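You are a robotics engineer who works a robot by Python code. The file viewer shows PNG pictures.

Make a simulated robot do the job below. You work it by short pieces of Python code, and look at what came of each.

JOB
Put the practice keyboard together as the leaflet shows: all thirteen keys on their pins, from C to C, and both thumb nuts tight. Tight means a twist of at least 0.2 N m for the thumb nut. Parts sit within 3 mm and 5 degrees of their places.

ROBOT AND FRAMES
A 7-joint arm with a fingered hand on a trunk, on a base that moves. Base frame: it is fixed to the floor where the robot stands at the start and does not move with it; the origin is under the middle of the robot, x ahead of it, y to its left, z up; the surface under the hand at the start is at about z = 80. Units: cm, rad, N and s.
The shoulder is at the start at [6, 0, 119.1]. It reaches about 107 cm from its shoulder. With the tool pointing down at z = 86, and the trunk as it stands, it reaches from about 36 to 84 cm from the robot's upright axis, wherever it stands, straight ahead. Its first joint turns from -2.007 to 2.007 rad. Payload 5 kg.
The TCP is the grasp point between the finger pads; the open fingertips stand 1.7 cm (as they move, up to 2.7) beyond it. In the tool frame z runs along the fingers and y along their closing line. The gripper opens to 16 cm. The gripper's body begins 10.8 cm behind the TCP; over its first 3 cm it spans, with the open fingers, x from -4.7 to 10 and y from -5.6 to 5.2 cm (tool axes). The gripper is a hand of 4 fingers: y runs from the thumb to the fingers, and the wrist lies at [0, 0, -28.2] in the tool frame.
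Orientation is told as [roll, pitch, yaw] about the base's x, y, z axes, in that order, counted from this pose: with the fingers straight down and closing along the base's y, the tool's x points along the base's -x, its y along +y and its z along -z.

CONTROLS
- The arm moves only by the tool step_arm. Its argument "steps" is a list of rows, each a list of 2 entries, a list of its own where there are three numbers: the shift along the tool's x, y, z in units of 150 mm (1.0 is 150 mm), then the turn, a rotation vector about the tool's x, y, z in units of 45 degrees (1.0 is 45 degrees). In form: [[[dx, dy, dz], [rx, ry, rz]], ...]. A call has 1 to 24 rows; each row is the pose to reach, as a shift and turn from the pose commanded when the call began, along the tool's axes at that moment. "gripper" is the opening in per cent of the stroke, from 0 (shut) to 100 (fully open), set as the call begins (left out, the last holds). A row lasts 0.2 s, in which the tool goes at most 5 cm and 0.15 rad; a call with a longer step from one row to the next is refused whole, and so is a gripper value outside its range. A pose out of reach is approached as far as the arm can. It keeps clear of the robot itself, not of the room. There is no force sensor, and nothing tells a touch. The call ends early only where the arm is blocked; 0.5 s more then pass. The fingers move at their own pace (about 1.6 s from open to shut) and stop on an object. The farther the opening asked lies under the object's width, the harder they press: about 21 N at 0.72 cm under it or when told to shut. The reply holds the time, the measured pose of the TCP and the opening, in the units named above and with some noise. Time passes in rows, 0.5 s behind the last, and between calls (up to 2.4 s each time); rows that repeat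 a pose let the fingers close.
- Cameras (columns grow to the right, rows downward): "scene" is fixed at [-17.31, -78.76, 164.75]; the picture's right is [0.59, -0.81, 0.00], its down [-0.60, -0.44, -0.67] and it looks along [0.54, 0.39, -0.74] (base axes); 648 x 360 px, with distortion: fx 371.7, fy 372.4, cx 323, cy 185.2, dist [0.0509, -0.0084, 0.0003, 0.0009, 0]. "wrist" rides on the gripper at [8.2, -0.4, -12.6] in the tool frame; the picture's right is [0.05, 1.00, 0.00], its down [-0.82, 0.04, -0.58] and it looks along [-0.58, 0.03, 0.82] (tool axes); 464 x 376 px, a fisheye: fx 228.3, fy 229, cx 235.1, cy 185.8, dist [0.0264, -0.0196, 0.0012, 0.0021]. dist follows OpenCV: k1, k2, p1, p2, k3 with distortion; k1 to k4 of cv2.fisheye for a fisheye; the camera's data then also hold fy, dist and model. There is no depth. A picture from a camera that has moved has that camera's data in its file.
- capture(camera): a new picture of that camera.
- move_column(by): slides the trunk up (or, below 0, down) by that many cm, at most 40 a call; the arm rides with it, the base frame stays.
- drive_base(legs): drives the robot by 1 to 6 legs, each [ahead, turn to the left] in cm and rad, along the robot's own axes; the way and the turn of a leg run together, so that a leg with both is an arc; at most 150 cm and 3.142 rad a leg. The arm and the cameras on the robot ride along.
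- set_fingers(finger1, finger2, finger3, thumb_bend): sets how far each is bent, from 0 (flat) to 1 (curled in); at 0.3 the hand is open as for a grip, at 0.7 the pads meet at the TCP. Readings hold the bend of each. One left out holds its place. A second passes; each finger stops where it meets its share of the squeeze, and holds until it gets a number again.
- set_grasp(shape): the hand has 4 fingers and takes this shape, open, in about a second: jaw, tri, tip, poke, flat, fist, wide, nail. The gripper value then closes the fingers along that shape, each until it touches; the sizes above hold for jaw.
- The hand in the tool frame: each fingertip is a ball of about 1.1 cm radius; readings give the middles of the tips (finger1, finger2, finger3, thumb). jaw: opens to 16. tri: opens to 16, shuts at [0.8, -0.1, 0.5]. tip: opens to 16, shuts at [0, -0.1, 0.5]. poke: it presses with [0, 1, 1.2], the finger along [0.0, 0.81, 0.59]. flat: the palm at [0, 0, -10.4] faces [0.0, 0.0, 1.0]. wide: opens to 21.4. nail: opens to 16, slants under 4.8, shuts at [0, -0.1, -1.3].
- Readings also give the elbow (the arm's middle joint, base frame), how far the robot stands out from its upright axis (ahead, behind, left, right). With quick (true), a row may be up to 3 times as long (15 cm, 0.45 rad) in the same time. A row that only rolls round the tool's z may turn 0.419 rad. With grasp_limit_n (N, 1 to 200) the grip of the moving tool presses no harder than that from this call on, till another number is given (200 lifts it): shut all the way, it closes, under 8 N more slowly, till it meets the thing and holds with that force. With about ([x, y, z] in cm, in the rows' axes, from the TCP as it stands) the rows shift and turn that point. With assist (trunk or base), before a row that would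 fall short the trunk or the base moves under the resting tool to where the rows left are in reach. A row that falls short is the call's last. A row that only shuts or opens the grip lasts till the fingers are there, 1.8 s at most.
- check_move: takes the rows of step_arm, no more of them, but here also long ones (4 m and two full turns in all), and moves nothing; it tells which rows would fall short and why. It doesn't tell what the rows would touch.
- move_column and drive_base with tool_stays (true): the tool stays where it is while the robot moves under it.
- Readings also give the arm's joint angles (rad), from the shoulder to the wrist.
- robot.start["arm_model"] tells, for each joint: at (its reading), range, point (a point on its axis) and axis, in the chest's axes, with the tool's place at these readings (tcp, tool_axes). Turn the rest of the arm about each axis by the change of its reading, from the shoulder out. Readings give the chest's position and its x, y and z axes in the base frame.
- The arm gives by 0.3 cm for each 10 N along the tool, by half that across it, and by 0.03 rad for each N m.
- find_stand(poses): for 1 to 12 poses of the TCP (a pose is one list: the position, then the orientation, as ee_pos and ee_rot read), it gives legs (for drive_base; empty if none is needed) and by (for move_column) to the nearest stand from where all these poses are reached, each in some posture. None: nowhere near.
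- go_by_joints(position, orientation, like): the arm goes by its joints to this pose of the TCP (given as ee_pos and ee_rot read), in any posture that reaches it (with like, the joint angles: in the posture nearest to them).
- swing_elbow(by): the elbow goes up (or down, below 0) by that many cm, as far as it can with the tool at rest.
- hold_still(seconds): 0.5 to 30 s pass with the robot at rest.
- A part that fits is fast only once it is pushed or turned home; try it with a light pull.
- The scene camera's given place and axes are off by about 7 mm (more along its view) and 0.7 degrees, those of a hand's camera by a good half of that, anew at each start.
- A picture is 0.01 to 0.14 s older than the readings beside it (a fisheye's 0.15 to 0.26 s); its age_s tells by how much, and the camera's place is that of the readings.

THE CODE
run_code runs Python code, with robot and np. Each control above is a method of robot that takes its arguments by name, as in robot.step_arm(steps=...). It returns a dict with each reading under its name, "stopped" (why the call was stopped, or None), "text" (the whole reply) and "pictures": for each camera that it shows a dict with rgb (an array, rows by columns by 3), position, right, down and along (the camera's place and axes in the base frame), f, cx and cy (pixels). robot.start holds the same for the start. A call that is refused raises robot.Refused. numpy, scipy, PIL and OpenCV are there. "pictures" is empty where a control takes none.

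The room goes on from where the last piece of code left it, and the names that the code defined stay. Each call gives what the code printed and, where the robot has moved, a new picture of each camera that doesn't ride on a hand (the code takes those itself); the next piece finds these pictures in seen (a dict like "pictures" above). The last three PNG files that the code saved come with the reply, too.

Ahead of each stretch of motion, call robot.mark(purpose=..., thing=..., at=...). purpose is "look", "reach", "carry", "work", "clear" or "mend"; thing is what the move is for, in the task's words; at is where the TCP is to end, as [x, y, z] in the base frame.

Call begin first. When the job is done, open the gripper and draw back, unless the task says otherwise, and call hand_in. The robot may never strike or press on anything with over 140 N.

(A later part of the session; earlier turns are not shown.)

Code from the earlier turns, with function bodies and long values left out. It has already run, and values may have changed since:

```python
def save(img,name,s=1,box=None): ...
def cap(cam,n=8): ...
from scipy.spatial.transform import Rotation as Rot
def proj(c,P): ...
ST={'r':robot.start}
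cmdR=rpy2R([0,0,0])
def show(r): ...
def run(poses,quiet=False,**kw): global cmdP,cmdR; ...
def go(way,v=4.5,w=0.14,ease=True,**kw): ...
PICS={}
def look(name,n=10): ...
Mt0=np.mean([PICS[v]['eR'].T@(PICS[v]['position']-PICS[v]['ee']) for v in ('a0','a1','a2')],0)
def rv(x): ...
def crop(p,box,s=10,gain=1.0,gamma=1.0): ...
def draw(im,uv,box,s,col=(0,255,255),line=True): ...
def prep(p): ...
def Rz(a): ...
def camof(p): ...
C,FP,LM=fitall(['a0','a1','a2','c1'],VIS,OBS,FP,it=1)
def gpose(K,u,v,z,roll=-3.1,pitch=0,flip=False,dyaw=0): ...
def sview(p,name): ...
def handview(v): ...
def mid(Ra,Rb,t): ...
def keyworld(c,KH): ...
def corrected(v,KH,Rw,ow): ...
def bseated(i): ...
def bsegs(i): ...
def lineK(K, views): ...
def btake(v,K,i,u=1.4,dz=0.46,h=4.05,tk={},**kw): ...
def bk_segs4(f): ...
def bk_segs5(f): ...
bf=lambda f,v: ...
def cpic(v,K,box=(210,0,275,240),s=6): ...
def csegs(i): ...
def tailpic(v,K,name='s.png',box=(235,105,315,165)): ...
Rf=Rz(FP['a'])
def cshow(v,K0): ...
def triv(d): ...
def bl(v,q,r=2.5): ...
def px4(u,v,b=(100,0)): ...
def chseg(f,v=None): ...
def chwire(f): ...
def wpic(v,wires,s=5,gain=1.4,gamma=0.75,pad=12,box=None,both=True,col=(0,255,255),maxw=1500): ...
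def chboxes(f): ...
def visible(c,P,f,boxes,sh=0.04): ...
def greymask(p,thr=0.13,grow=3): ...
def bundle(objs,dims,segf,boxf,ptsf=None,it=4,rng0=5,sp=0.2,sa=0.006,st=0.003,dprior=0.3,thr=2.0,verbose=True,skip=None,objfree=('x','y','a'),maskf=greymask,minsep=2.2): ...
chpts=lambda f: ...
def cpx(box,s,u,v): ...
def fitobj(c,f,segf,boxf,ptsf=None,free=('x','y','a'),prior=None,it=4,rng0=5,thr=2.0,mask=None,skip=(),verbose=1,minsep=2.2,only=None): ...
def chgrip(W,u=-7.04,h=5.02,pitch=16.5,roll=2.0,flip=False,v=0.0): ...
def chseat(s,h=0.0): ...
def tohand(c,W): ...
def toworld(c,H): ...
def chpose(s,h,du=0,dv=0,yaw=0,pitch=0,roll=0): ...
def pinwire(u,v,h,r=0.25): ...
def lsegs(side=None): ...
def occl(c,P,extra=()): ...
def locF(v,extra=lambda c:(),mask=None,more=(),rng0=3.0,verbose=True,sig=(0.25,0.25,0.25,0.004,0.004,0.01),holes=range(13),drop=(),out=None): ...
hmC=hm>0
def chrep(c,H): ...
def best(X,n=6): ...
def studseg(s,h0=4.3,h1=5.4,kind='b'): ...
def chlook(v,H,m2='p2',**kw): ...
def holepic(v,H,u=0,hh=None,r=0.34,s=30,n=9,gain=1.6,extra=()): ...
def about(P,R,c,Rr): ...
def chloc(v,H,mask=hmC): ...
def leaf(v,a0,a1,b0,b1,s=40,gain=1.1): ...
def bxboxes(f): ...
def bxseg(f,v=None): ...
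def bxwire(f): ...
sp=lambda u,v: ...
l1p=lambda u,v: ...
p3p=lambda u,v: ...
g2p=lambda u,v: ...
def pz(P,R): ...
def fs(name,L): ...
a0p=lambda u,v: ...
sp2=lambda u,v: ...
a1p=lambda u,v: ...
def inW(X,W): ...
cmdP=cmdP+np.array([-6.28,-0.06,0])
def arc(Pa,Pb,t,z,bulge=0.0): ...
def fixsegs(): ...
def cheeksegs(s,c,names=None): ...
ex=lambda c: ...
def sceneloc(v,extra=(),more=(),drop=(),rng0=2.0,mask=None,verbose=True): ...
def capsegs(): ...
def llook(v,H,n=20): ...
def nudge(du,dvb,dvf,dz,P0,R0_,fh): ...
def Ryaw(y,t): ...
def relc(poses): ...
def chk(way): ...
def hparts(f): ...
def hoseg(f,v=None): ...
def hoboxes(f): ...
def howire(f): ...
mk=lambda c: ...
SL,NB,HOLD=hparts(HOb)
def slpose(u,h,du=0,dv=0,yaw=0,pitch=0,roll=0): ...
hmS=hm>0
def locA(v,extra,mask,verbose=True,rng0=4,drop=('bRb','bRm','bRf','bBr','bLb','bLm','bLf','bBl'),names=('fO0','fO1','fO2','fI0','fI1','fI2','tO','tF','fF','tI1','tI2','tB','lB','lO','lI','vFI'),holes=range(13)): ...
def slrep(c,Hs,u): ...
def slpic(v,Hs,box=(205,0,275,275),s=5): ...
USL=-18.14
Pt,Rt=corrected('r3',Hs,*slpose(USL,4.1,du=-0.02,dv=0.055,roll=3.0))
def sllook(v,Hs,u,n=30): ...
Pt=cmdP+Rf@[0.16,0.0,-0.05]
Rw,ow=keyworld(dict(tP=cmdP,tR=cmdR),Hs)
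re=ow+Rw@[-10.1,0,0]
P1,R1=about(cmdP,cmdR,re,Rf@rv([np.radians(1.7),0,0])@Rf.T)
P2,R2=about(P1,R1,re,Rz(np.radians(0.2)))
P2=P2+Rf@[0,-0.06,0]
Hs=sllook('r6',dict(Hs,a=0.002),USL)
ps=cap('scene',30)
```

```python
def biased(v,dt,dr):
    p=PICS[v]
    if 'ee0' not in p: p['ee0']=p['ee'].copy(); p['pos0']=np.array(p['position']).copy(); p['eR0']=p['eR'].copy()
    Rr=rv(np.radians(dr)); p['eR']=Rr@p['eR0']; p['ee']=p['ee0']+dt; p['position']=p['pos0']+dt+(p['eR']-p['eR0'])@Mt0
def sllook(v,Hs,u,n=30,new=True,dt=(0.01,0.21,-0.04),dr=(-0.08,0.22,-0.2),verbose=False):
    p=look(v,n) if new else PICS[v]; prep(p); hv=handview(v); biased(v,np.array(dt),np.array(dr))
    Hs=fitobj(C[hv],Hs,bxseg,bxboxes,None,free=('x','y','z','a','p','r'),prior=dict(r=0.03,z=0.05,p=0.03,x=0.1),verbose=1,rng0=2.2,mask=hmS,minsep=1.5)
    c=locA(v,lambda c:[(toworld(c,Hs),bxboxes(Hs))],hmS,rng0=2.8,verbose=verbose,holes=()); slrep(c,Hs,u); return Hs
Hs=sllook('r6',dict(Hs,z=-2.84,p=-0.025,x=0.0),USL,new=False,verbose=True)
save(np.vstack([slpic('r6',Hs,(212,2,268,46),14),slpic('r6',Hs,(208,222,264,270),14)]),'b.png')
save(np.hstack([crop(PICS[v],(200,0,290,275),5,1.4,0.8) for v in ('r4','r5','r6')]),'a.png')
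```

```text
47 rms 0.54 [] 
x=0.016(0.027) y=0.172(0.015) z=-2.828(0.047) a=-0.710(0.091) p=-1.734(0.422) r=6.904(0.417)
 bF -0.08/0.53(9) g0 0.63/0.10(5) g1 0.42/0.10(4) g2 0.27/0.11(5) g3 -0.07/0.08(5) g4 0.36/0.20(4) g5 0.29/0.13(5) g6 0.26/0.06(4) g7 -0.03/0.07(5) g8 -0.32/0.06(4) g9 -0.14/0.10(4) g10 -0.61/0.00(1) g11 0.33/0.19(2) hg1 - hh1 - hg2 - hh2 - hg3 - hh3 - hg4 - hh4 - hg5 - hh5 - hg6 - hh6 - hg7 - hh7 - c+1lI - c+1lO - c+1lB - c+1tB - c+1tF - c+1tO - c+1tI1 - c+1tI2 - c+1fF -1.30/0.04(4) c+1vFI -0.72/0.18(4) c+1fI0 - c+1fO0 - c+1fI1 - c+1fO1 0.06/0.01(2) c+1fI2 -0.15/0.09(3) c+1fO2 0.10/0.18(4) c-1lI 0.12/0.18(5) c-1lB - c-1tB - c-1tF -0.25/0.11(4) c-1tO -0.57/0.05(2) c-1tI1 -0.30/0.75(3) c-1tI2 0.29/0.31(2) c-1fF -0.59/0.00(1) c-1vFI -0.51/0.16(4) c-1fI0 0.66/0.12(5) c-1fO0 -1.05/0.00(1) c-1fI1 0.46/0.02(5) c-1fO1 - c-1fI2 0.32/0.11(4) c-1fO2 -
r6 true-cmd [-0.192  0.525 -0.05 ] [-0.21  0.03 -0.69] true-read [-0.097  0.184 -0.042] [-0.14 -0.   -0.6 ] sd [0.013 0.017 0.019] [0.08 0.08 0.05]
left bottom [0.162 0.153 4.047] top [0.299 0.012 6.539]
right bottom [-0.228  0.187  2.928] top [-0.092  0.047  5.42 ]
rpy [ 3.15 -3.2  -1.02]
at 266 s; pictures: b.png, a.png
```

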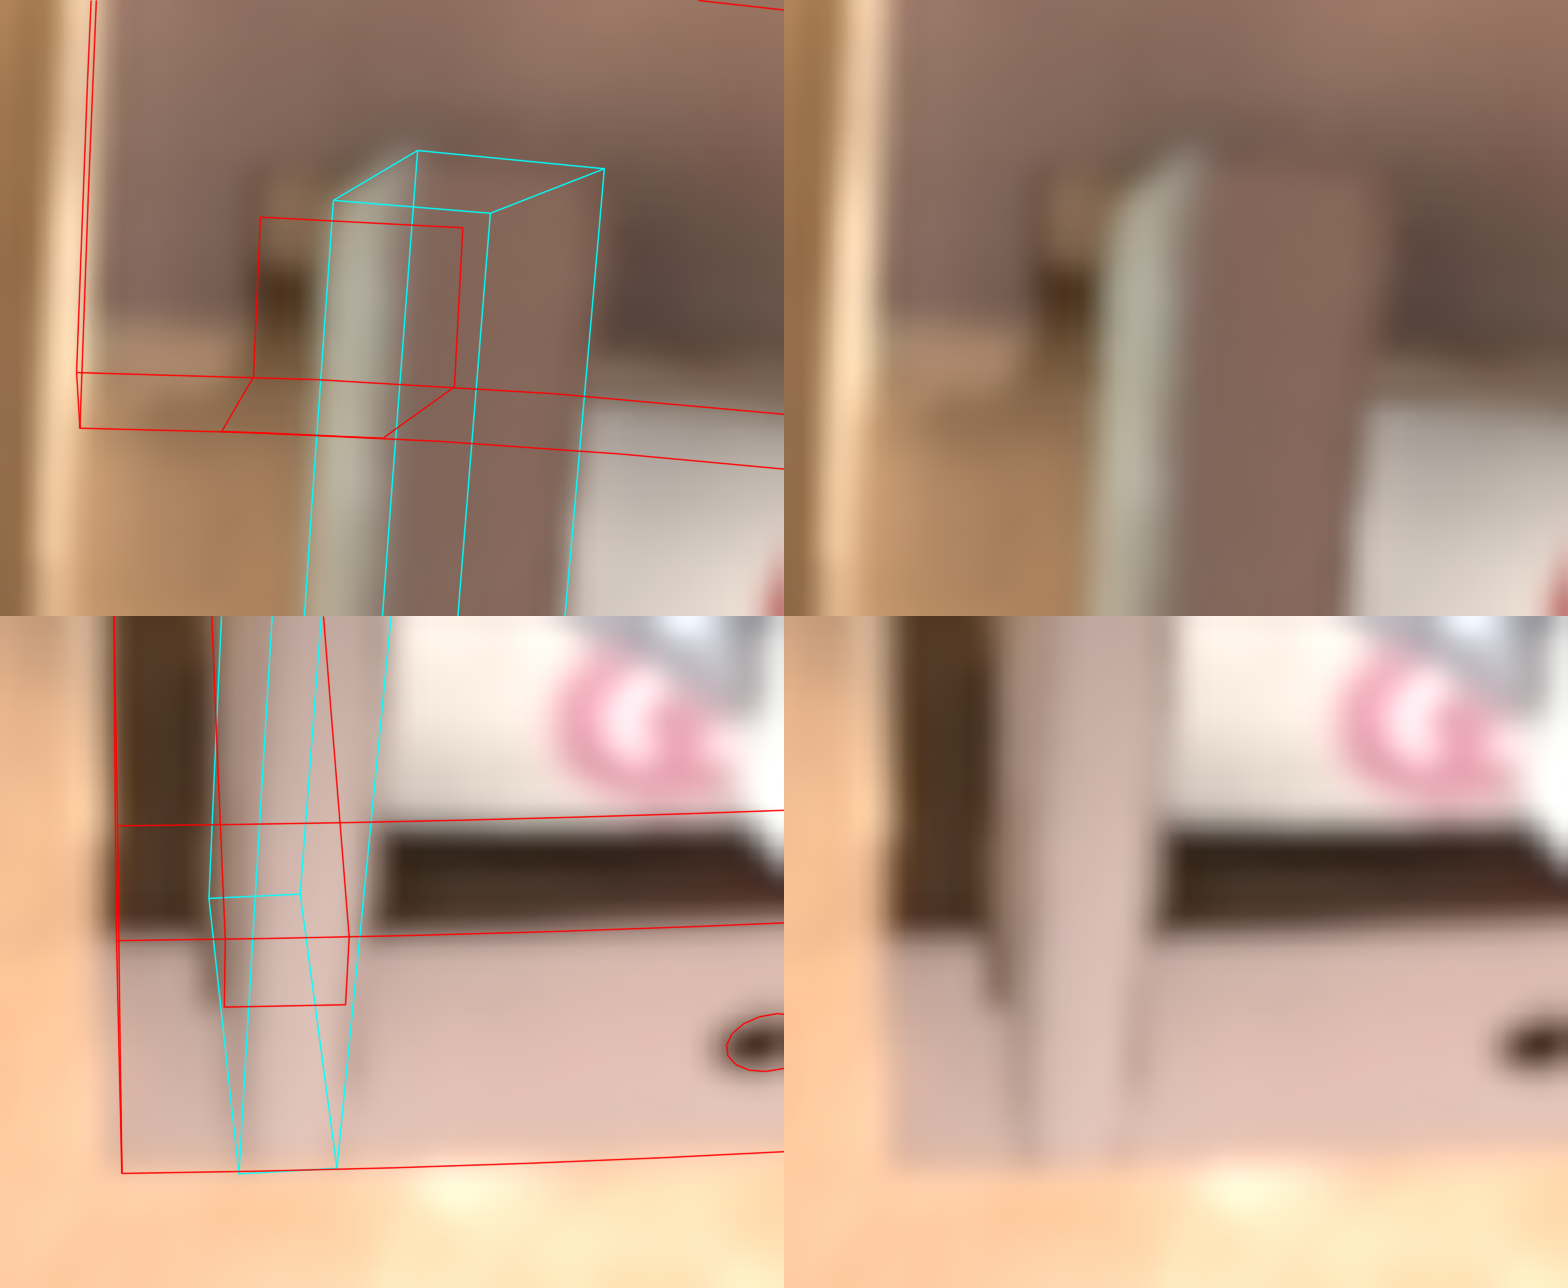

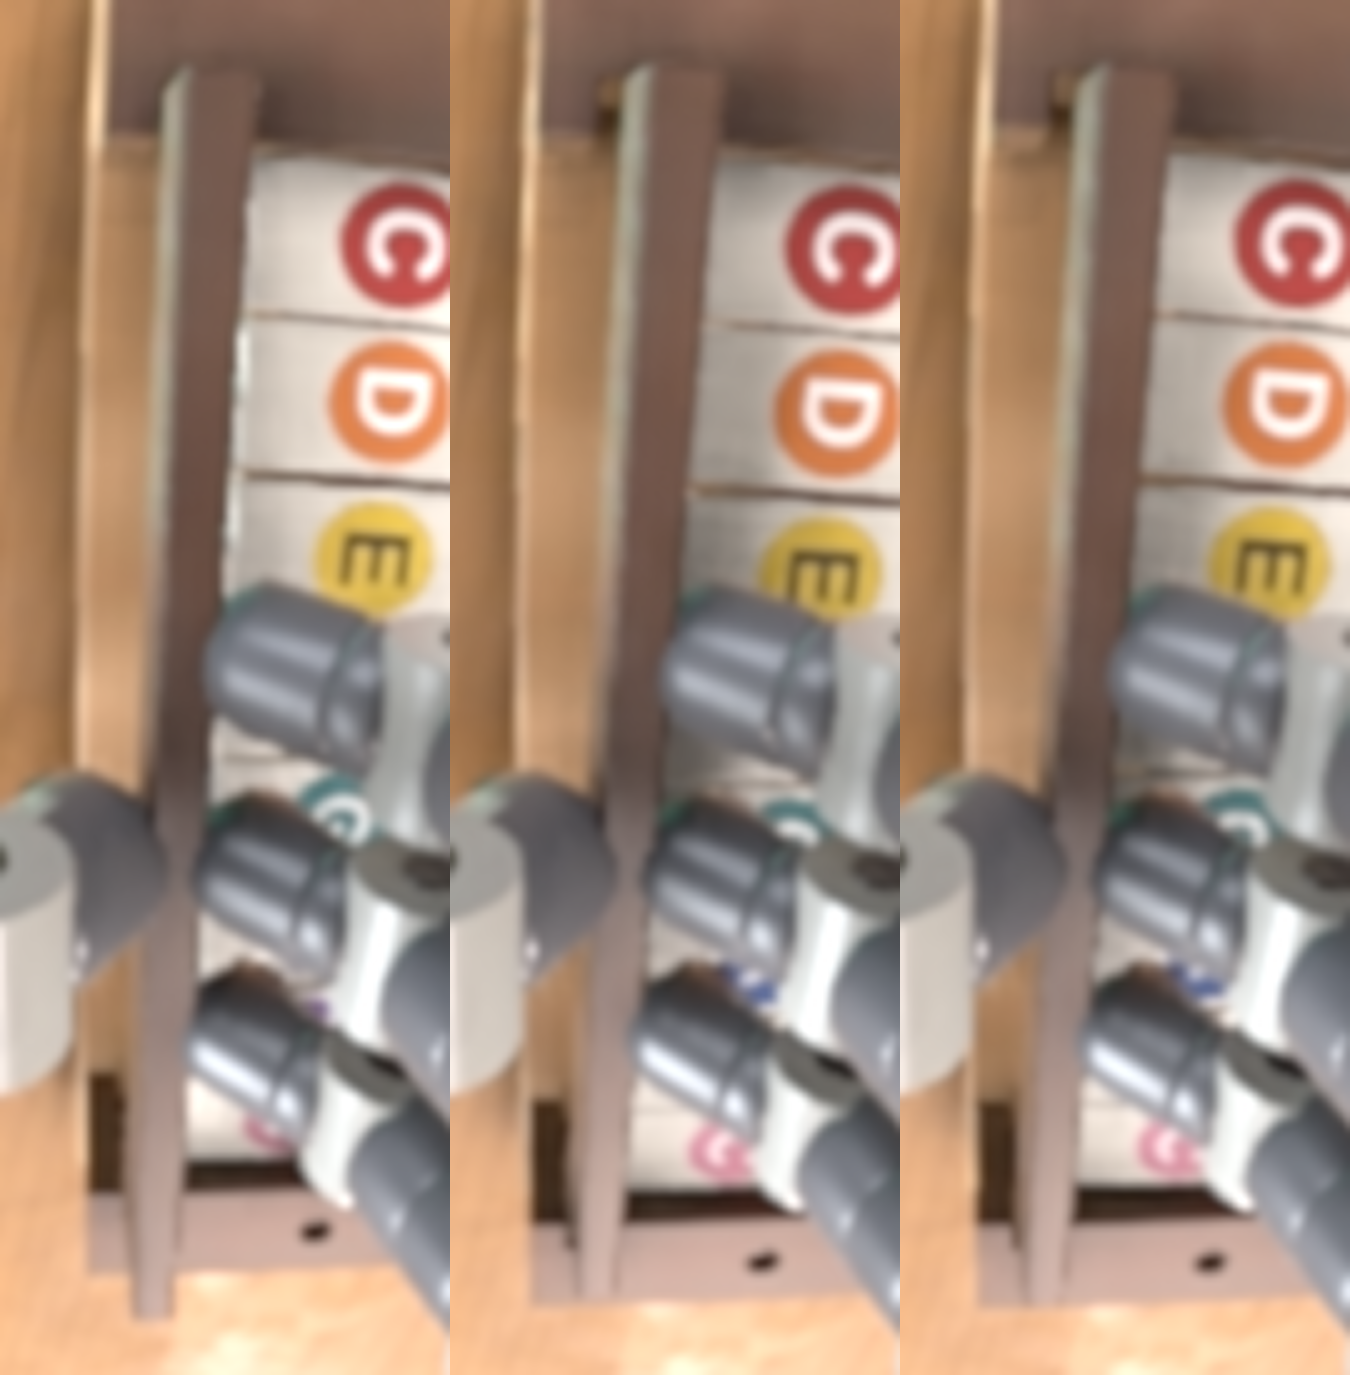

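```python
Rw,ow=keyworld(dict(tP=cmdP,tR=cmdR),Hs); re=ow+Rw@[-10.1,0,0]
P1,R1=about(cmdP,cmdR,re,Rz(np.radians(0.87))); P1=P1+Rf@[0.05,0,0.05]
run([(P1,R1)])
Hs=sllook('r7',Hs,USL)
save(np.vstack([slpic('r7',Hs,(212,2,268,46),14),slpic('r7',Hs,(208,222,264,270),14)]),'b.png')
```

```text
t 266.3 pos [27.04, -16.76, 88.14] rot [  3.84   1.6  -88.75] open 0.28 stop None | err [-0.18  0.22  0.19] [ 0.01 -0.08 -0.42] q [0.265, 0.41, -0.353, 2.527, 0.745, 0.316, -1.492]
50 rms 0.50 [] 
x=-0.025(0.016) y=0.166(0.014) z=-2.815(0.046) a=-0.586(0.086) p=-2.060(0.380) r=6.460(0.380)
r7 true-cmd [-0.202  0.368 -0.042] [ 0.09  0.04 -0.6 ] true-read [ 0.03  -0.073 -0.108] [ 0.16 -0.11  0.02] sd [0.01  0.019 0.021] [0.08 0.09 0.05]
left bottom [-0.143 -0.035  4.226] top [-0.024 -0.2    6.717]
right bottom [-0.144  0.009  2.89 ] top [-0.024 -0.156  5.381]
rpy [ 2.74 -3.78  0.09]
at 266 s; pictures: scene, b.png
```

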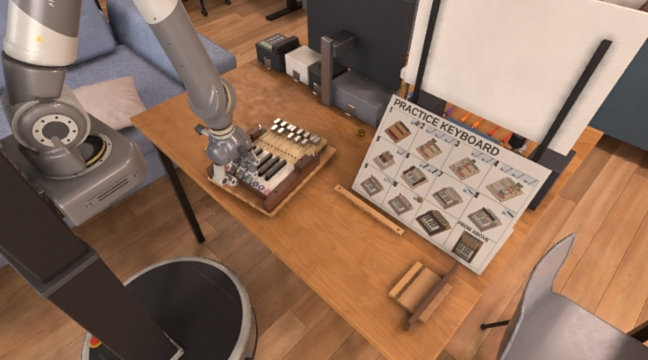

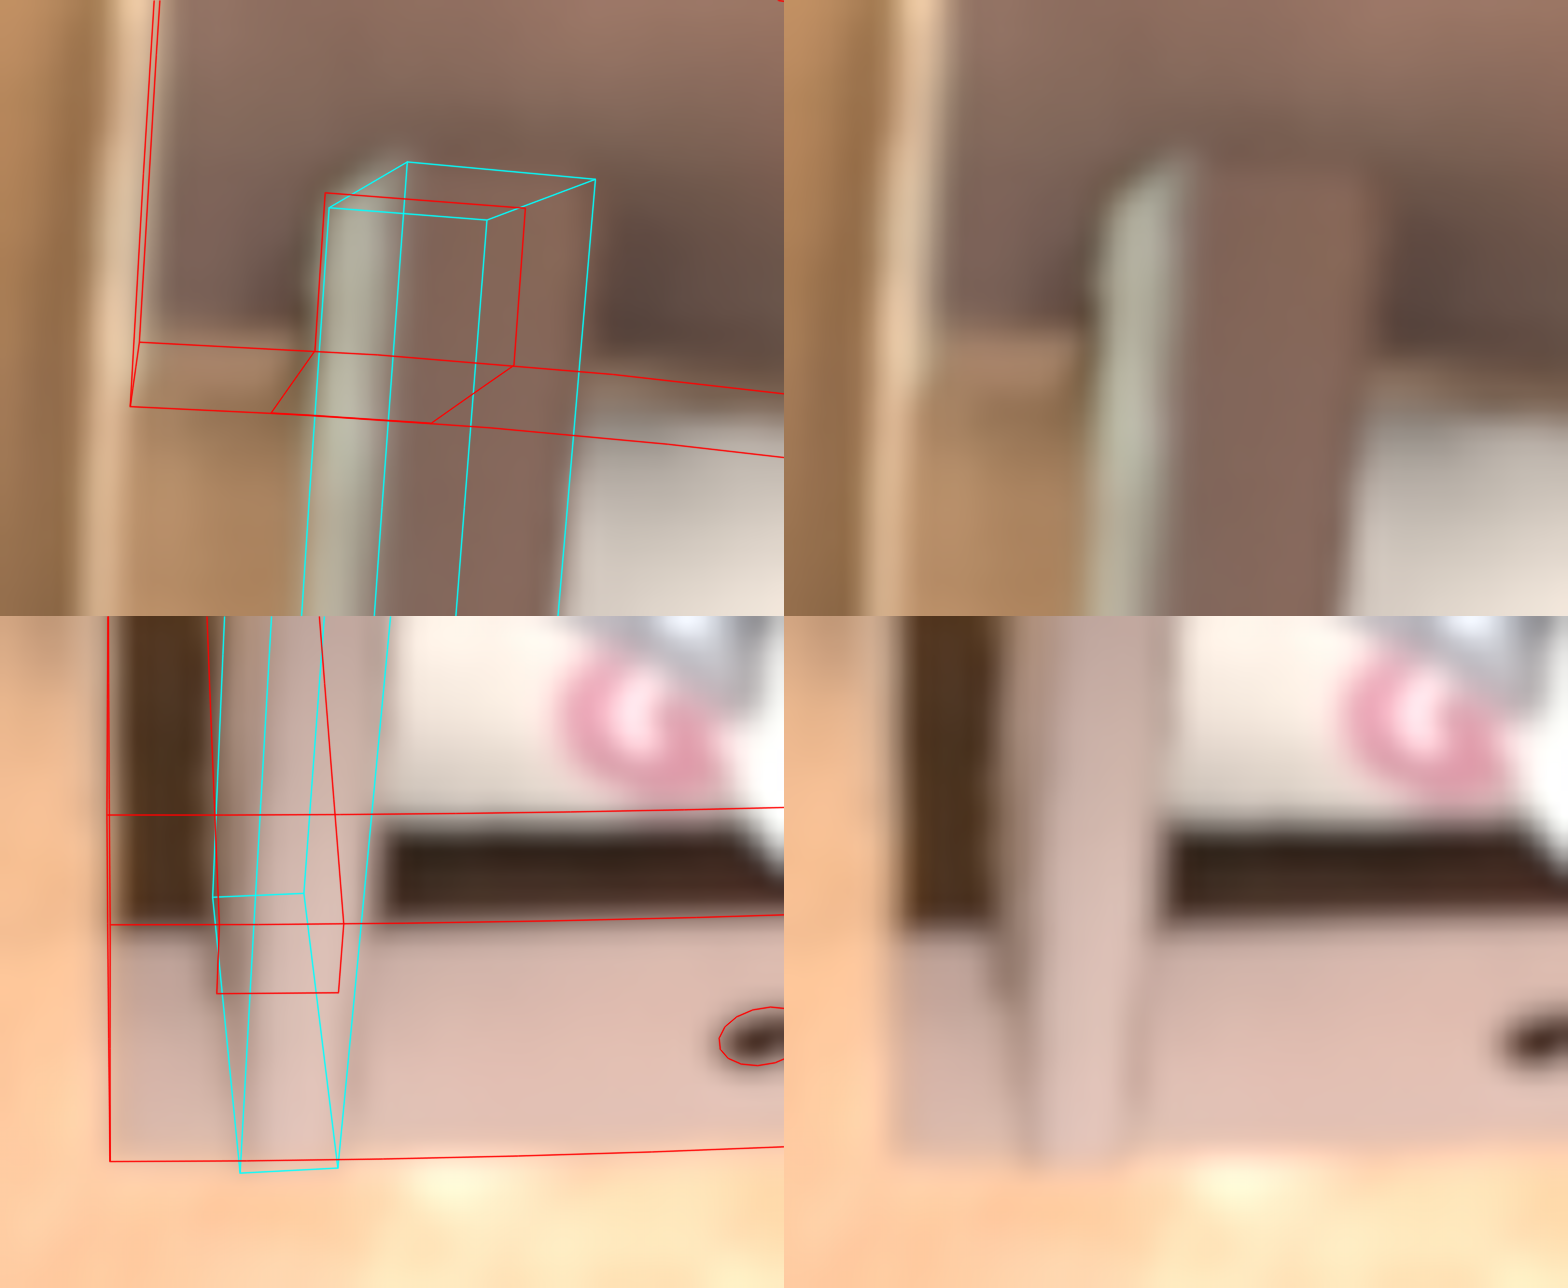

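```python
robot.mark(purpose='carry',thing='key slip',at=list(map(float,cmdP+[0,0,-1.4])))
Rw,ow=keyworld(dict(tP=cmdP,tR=cmdR),Hs); re=ow+Rw@[-10.1,0,0.4]
rows=[]
for a in (0.5,1.3,2.2,3.0):
    P1,R1=about(cmdP,cmdR,re,Rf@rv([np.radians(-a),0,0])@Rf.T); rows.append((P1+Rf@[0.05,-0.02,0],R1))
run(rows)
Hs=sllook('r8',Hs,USL)
save(np.vstack([slpic('r8',Hs,(212,2,268,46),14),slpic('r8',Hs,(208,222,264,270),14)]),'b.png')
ps=cap('scene',30); sview(ps,'Sr6'); save(wpic('Sr6',bxwire(toworld(C['r8'],Hs))+chwire(chseat(1)),9,1.3,0.8,box=(200,150,290,220)),'s.png')
```

```text
t 267.4 pos [27.07, -16.58, 87.5] rot [  3.67  -1.32 -88.46] open 0.27 stop None | err [-0.2   0.28  0.08] [ 0.08  0.04 -0.13] q [0.239, 0.419, -0.332, 2.545, 0.796, 0.229, -1.464]
49 rms 0.57 [] 
x=0.009(0.018) y=0.185(0.012) z=-2.804(0.047) a=-0.688(0.082) p=-1.811(0.380) r=6.982(0.396)
r8 true-cmd [-0.166  0.452 -0.04 ] [ 0.22  0.15 -0.68] true-read [-0.02   0.112 -0.062] [ 0.22 -0.12 -0.35] sd [0.01  0.016 0.019] [0.07 0.09 0.05]
left bottom [-0.049  0.089  3.159] top [0.1   0.059 5.655]
right bottom [-0.118  0.091  2.92 ] top [0.03  0.061 5.415]
rpy [ 3.4  -0.68 -0.18]
at 267 s; pictures: scene, b.png, s.png
```

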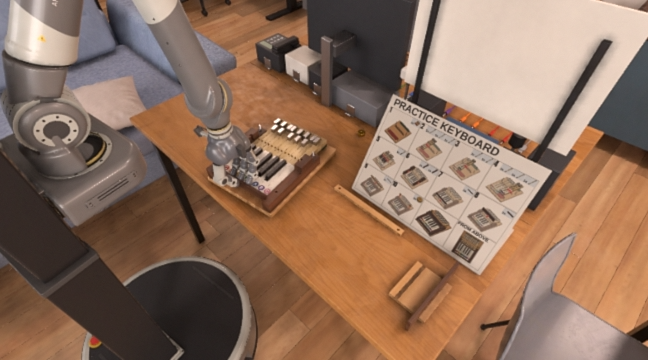

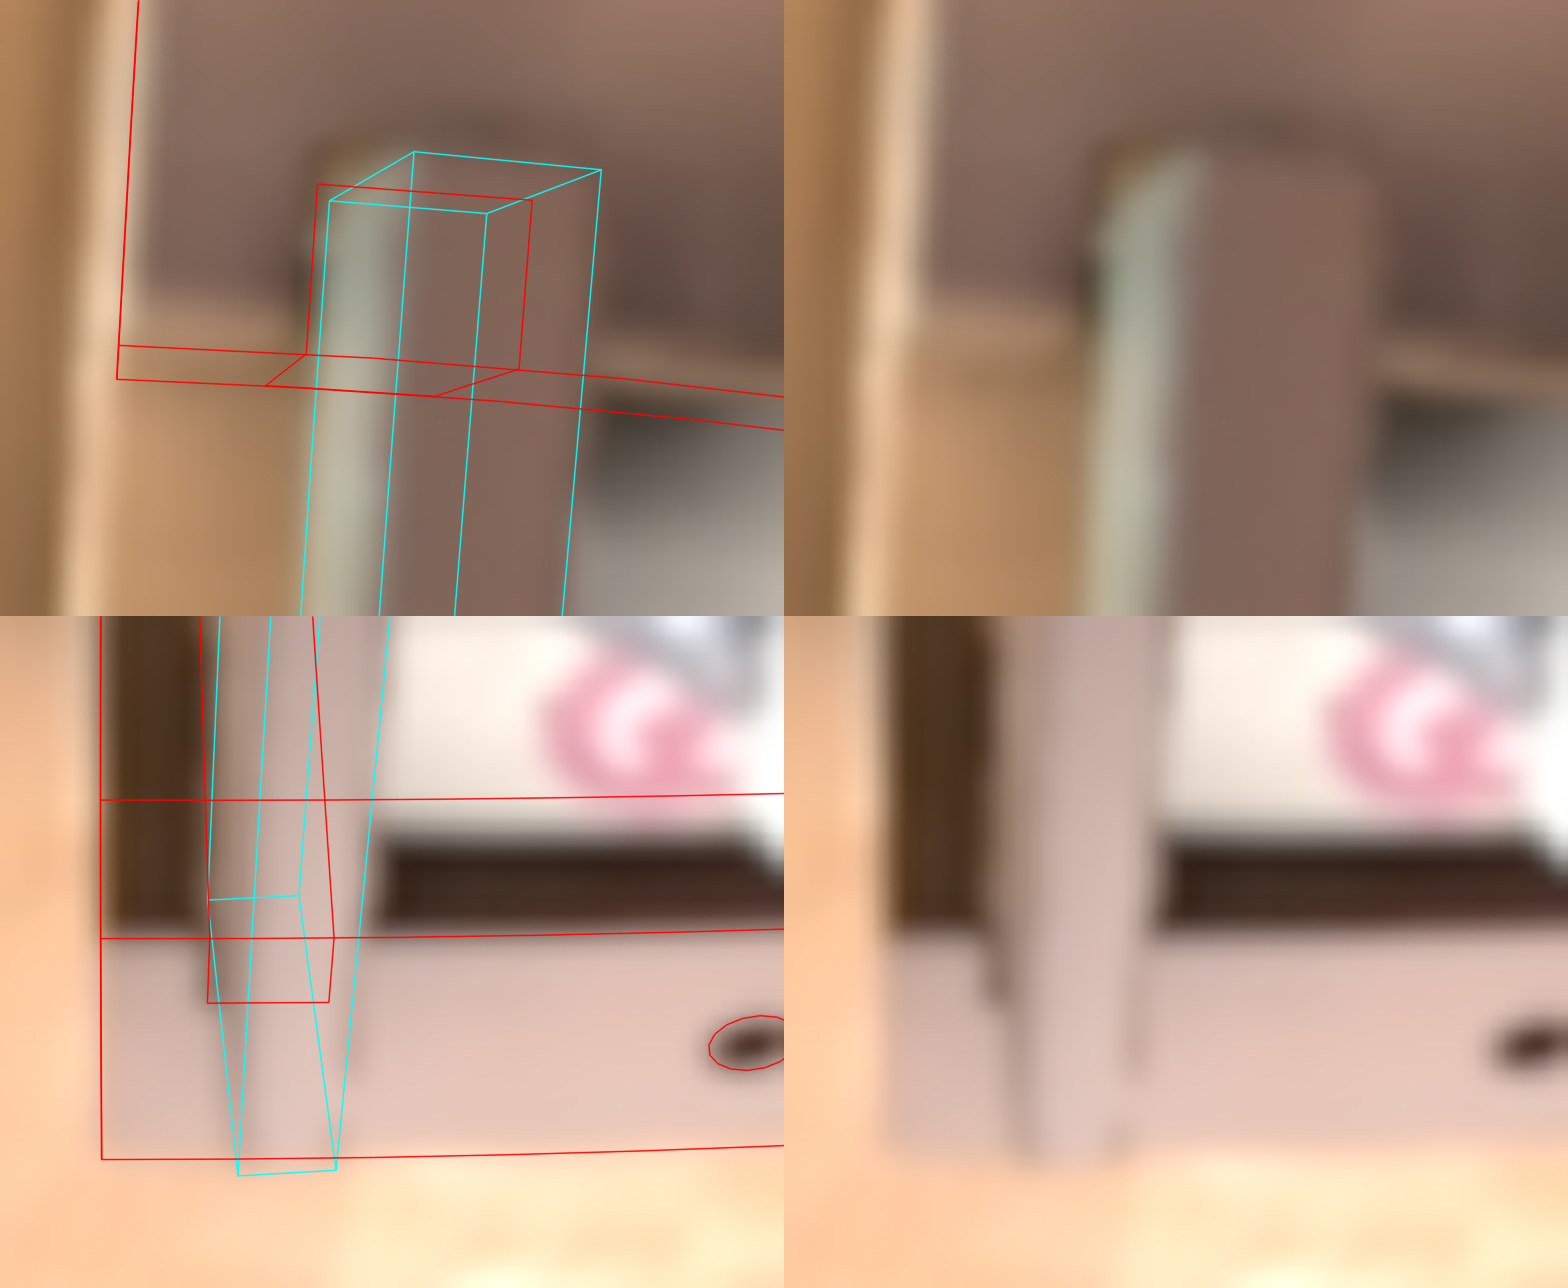

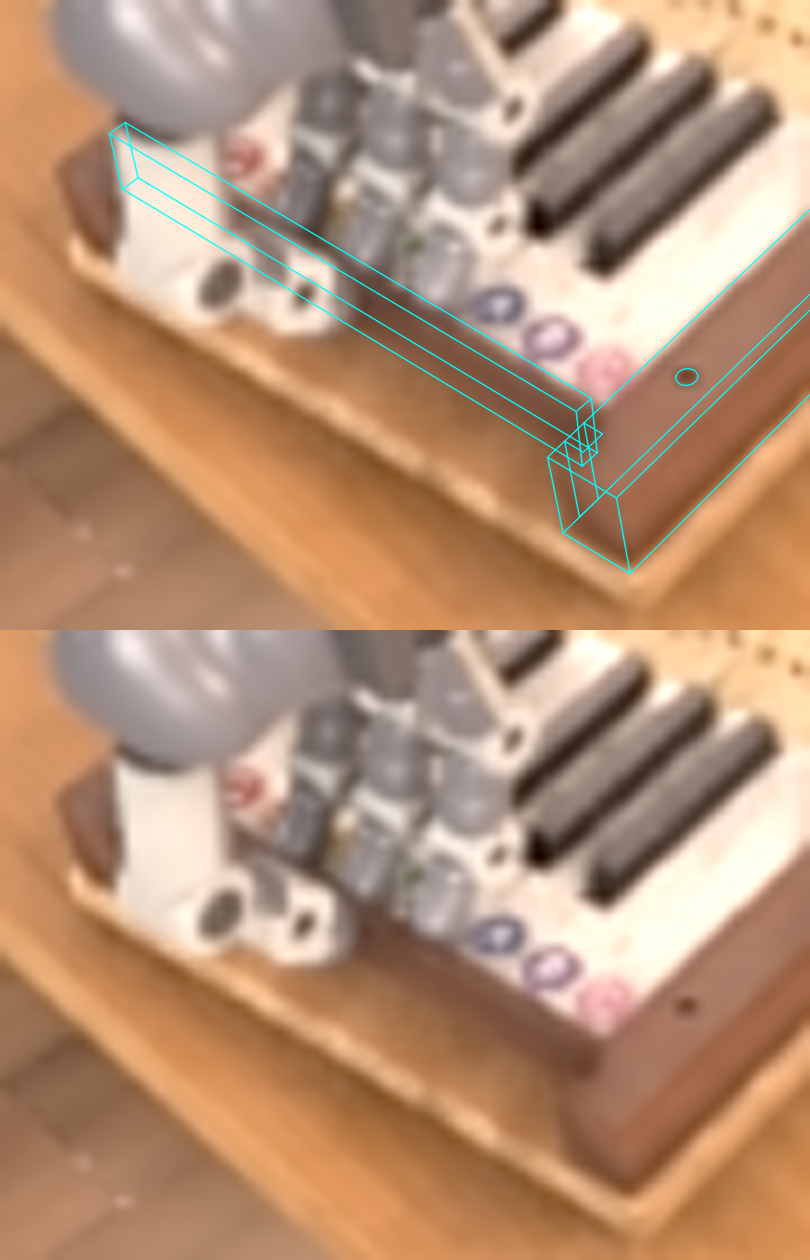

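```python
P0=cmdP+Rf@[-0.05,-0.03,-1.05]
go([(P0,cmdR)],v=0.4,ease=False)
Hs=sllook('r9',Hs,USL,n=12)
if slrep(C['r9'],Hs,USL)[0][2]<2.6:
    robot.mark(purpose='clear',thing='key slip',at=list(map(float,P0+[0,0,3.2])))
    run([(P0,cmdR),(P0+[0,0,0.1],cmdR),(P0+[0,0,0.7],cmdR),(P0+[0,0,1.9],cmdR),(P0+[0,0,3.2],cmdR)],gripper=15)
    p=look('r10',20); prep(p); biased('r10',np.array((0.01,0.15,-0.05)),np.array((0.1,0.1,-0.3)))
    Rw,ow=slpose(USL-0.05,0); SLs=dict(SL,x=ow[0],y=ow[1],z=ow[2],a=FP['a']+np.pi/2)
    c=locA('r10',lambda c:[(SLs,bxboxes(SLs))],hmS|hmC,rng0=4,verbose=False,holes=())
    im=crop(c,(0,0,464,320),3,1.2,0.85)
    for w in bxwire(SLs): draw(im,proj(c,w),np.array([0,0]),3)
    save(im,'w.png')
    ps=cap('scene',30); sview(ps,'Sr10'); save(wpic('Sr10',bxwire(SLs),10,1.3,0.8,box=(200,150,290,220)),'s.png')
```

```text
t 268.3 pos [27.13, -16.63, 86.52] rot [  3.67  -1.32 -88.46] open 0.27 stop None | err [-0.09  0.26  0.15] [ 0.08  0.04 -0.13] q [0.314, 0.443, -0.255, 2.545, 0.852, 0.183, -1.506]
47 rms 0.63 [] 
x=0.020(0.022) y=0.155(0.013) z=-2.804(0.049) a=-0.609(0.084) p=-1.509(0.487) r=6.010(0.387)
r9 true-cmd [-0.211  0.494  0.167] [ 0.01  0.35 -0.69] true-read [-0.045  0.129  0.115] [ 0.01  0.09 -0.37] sd [0.009 0.012 0.019] [0.06 0.08 0.05]
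left bottom [-0.131  0.104  2.227] top [-0.016  0.097  4.724]
right bottom [-0.186  0.104  2.169] top [-0.07   0.097  4.667]
rpy [ 2.64 -0.17 -0.15]
left bottom [-0.131  0.104  2.227] top [-0.016  0.097  4.724]
right bottom [-0.186  0.104  2.169] top [-0.07   0.097  4.667]
rpy [ 2.64 -0.17 -0.15]
t 270.6 pos [26.98, -16.66, 89.7] rot [  3.78  -1.26 -88.35] open 2.22 stop None | err [-0.24  0.23  0.13] [ 0.14 -0.07 -0.01] q [0.108, 0.353, -0.473, 2.555, 0.649, 0.307, -1.363]
r10 true-cmd [-0.295  0.515  0.018] [ 0.02  0.   -0.44] true-read [-0.004  0.162 -0.101] [-0.23 -0.03 -0.13] sd [0.01  0.018 0.019] [0.08 0.08 0.04]
at 271 s; pictures: scene, w.png, s.png
```

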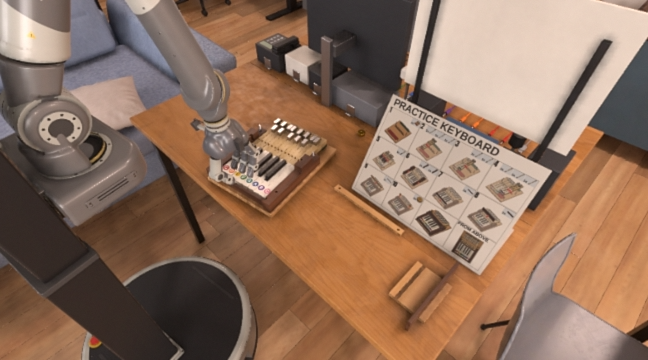

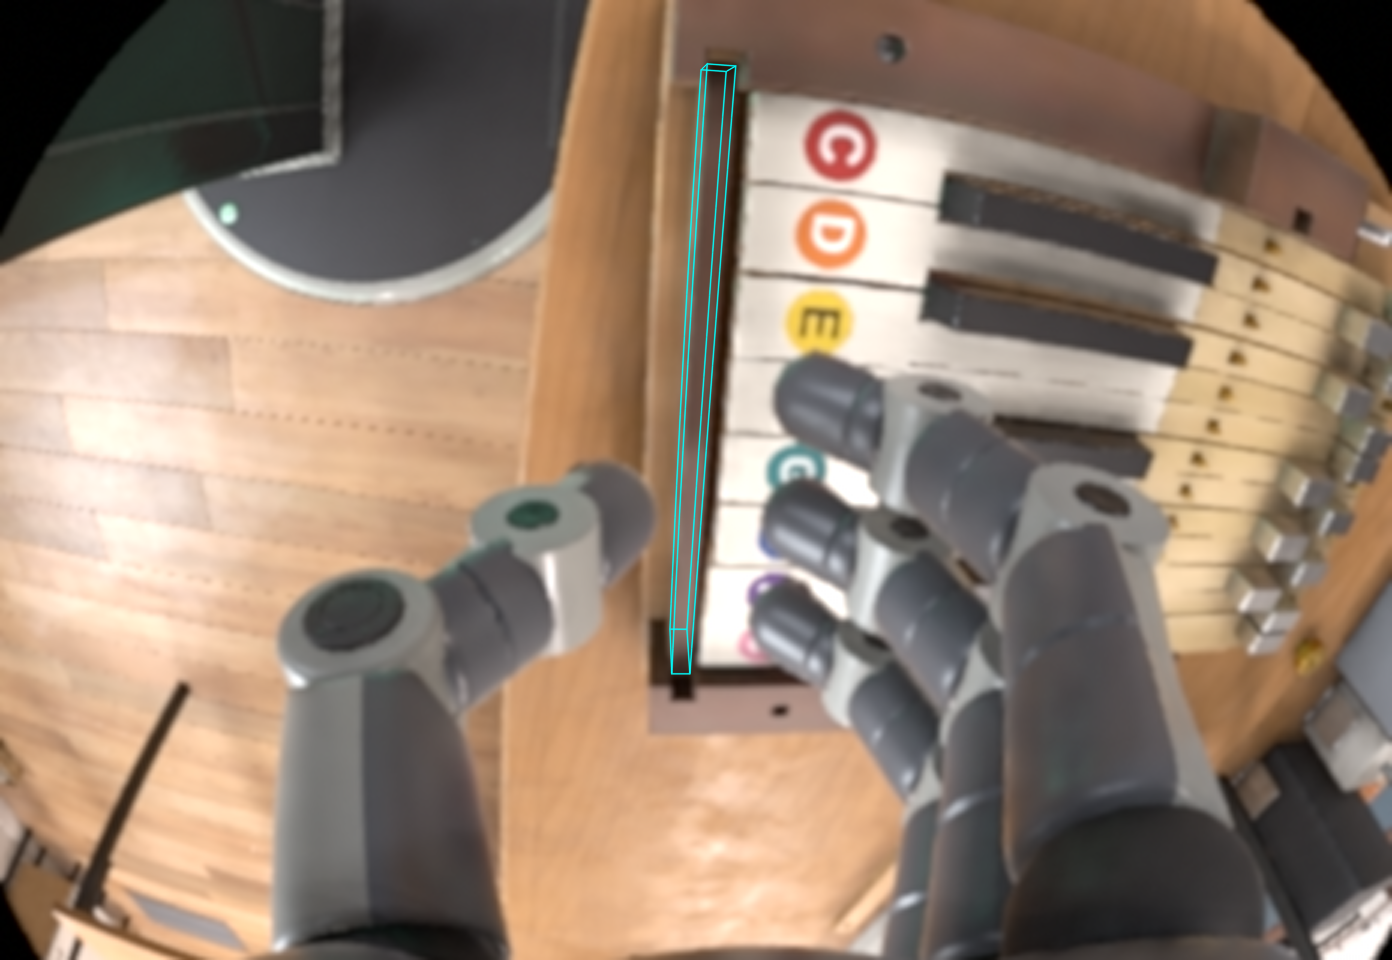

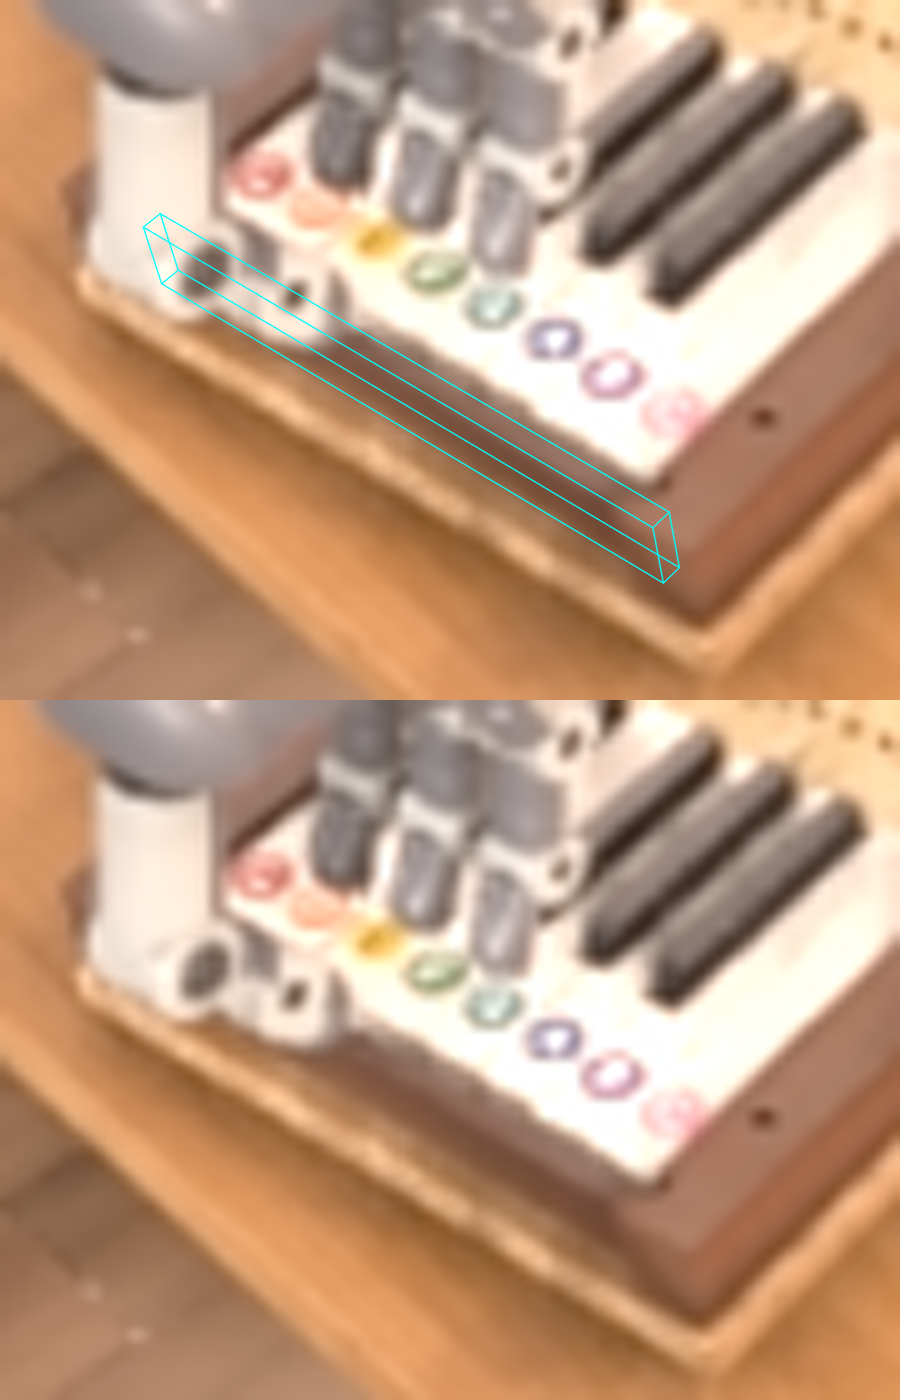

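```python
Pg,Rg=gpose(NB,0.0,0.12,NB['z']+NB['H']+0.1,roll=-5.0)
robot.mark(purpose='reach',thing='name board',at=list(map(float,Pg)))
rb=ST['r']; r=robot.drive_base(legs=[[7.0,-0.4]]); print(r['text']); ST['r']=r
def chest(r): return np.array(r['chest position']),np.array(r['chest axes']).T
cb,Ab=chest(rb); ca,Aa=chest(r); dh=np.arctan2(Aa[1,0],Aa[0,0])-np.arctan2(Ab[1,0],Ab[0,0]); print(cb,ca,dh)
cmdP=np.r_[(ca+Rz(dh)@(cmdP-cb))[:2],cmdP[2]]; cmdR=Rz(dh)@cmdR; SH=(ca+Aa@[5.99,0,0])[:2]; show(r); print(SH)
```

```text
time: 272.3
ee_pos: [24.42, -29.73, 89.72]
ee_rot: [0.064, -0.021, -1.946]
opening: 2.22
shape: jaw
bend: [0.64, 0.64, 0.64, 0.65]
fingertips: [[2.98, 2.19, 0.68], [0.08, 2.29, 0.65], [-2.93, 2.24, 0.71], [-0.02, -2.41, 0.51]]
joint angles: [0.103, 0.354, -0.478, 2.553, 0.642, 0.312, -1.358]
elbow: [19.85, -13.74, 154.59]
trunk travel left (down, up): [-80.1, 18.9]
robot x, y, heading: [0.35, -1.49, -0.403]
stands out: [40.4, 30.2, 34.5, 34.5]
chest position: [0.53, -1.3, 119.24]
chest axes: [[0.9189, -0.3945, 0.0001], [0.3945, 0.9189, -0.0001], [0.0, 0.0002, 1.0]]
[-6.3000e+00  6.0000e-02  1.1916e+02] [  0.53  -1.3  119.24] -0.40432205542964017
t 272.3 pos [24.42, -29.73, 89.72] rot [   3.67   -1.2  -111.5 ] open 2.22 stop None | err [-0.26  0.34  0.15] [ 0.2  -0.03  0.01] q [0.103, 0.354, -0.478, 2.553, 0.642, 0.312, -1.358]
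[ 6.034211 -3.663055]
at 272 s; pictures: scene
```

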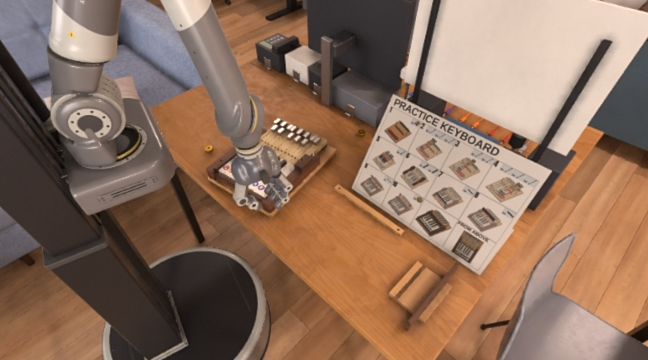

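```python
Pg,Rg=gpose(NB,0.0,0.15,NB['z']+NB['H']-0.2,roll=-5.5); Pg=Pg-[-0.2,0.35,0]
Ph=Pg+[0,0,2.9]; Pa=cmdP.copy()
way=[(Pa+[1.5,-6,0.9],mid(cmdR,Rg,0.15)),(Ph+[-0.5,5,2.6],mid(cmdR,Rg,0.95)),(Ph+[0,0.5,1.0],Rg),(Ph,Rg)]
if chk(way+[(Pg,Rg)]):
    go(way,v=[3.5,4.4,3,1.5],w=0.14)
    p=look('s1',16); prep(p); C['s1']=camof(p)
    ps=cap('scene',8)
    save(wpic('s1',bxwire(NB)+bxwire(HOLD),4,1.3,0.8),'a.png'); save(p['rgb'],'w.png',3)
```

```text
every row is in reach
fingertips at the last pose, as now bent (base frame): [[32.7, -78.9, 84.5], [29.7, -78.6, 84.5], [26.8, -78.1, 84.6], [30.4, -73.9, 84.2]]
t 275.5 pos [30.04, -76.25, 87.93] rot [5.1600e+00 6.0000e-02 1.7194e+02] open 2.23 stop None | err [-0.2   0.3   0.15] [ 0.33 -0.11  0.23] q [0.511, 1.316, -0.84, 0.86, 0.466, 1.358, -0.22]
at 276 s; pictures: scene, a.png, w.png
```

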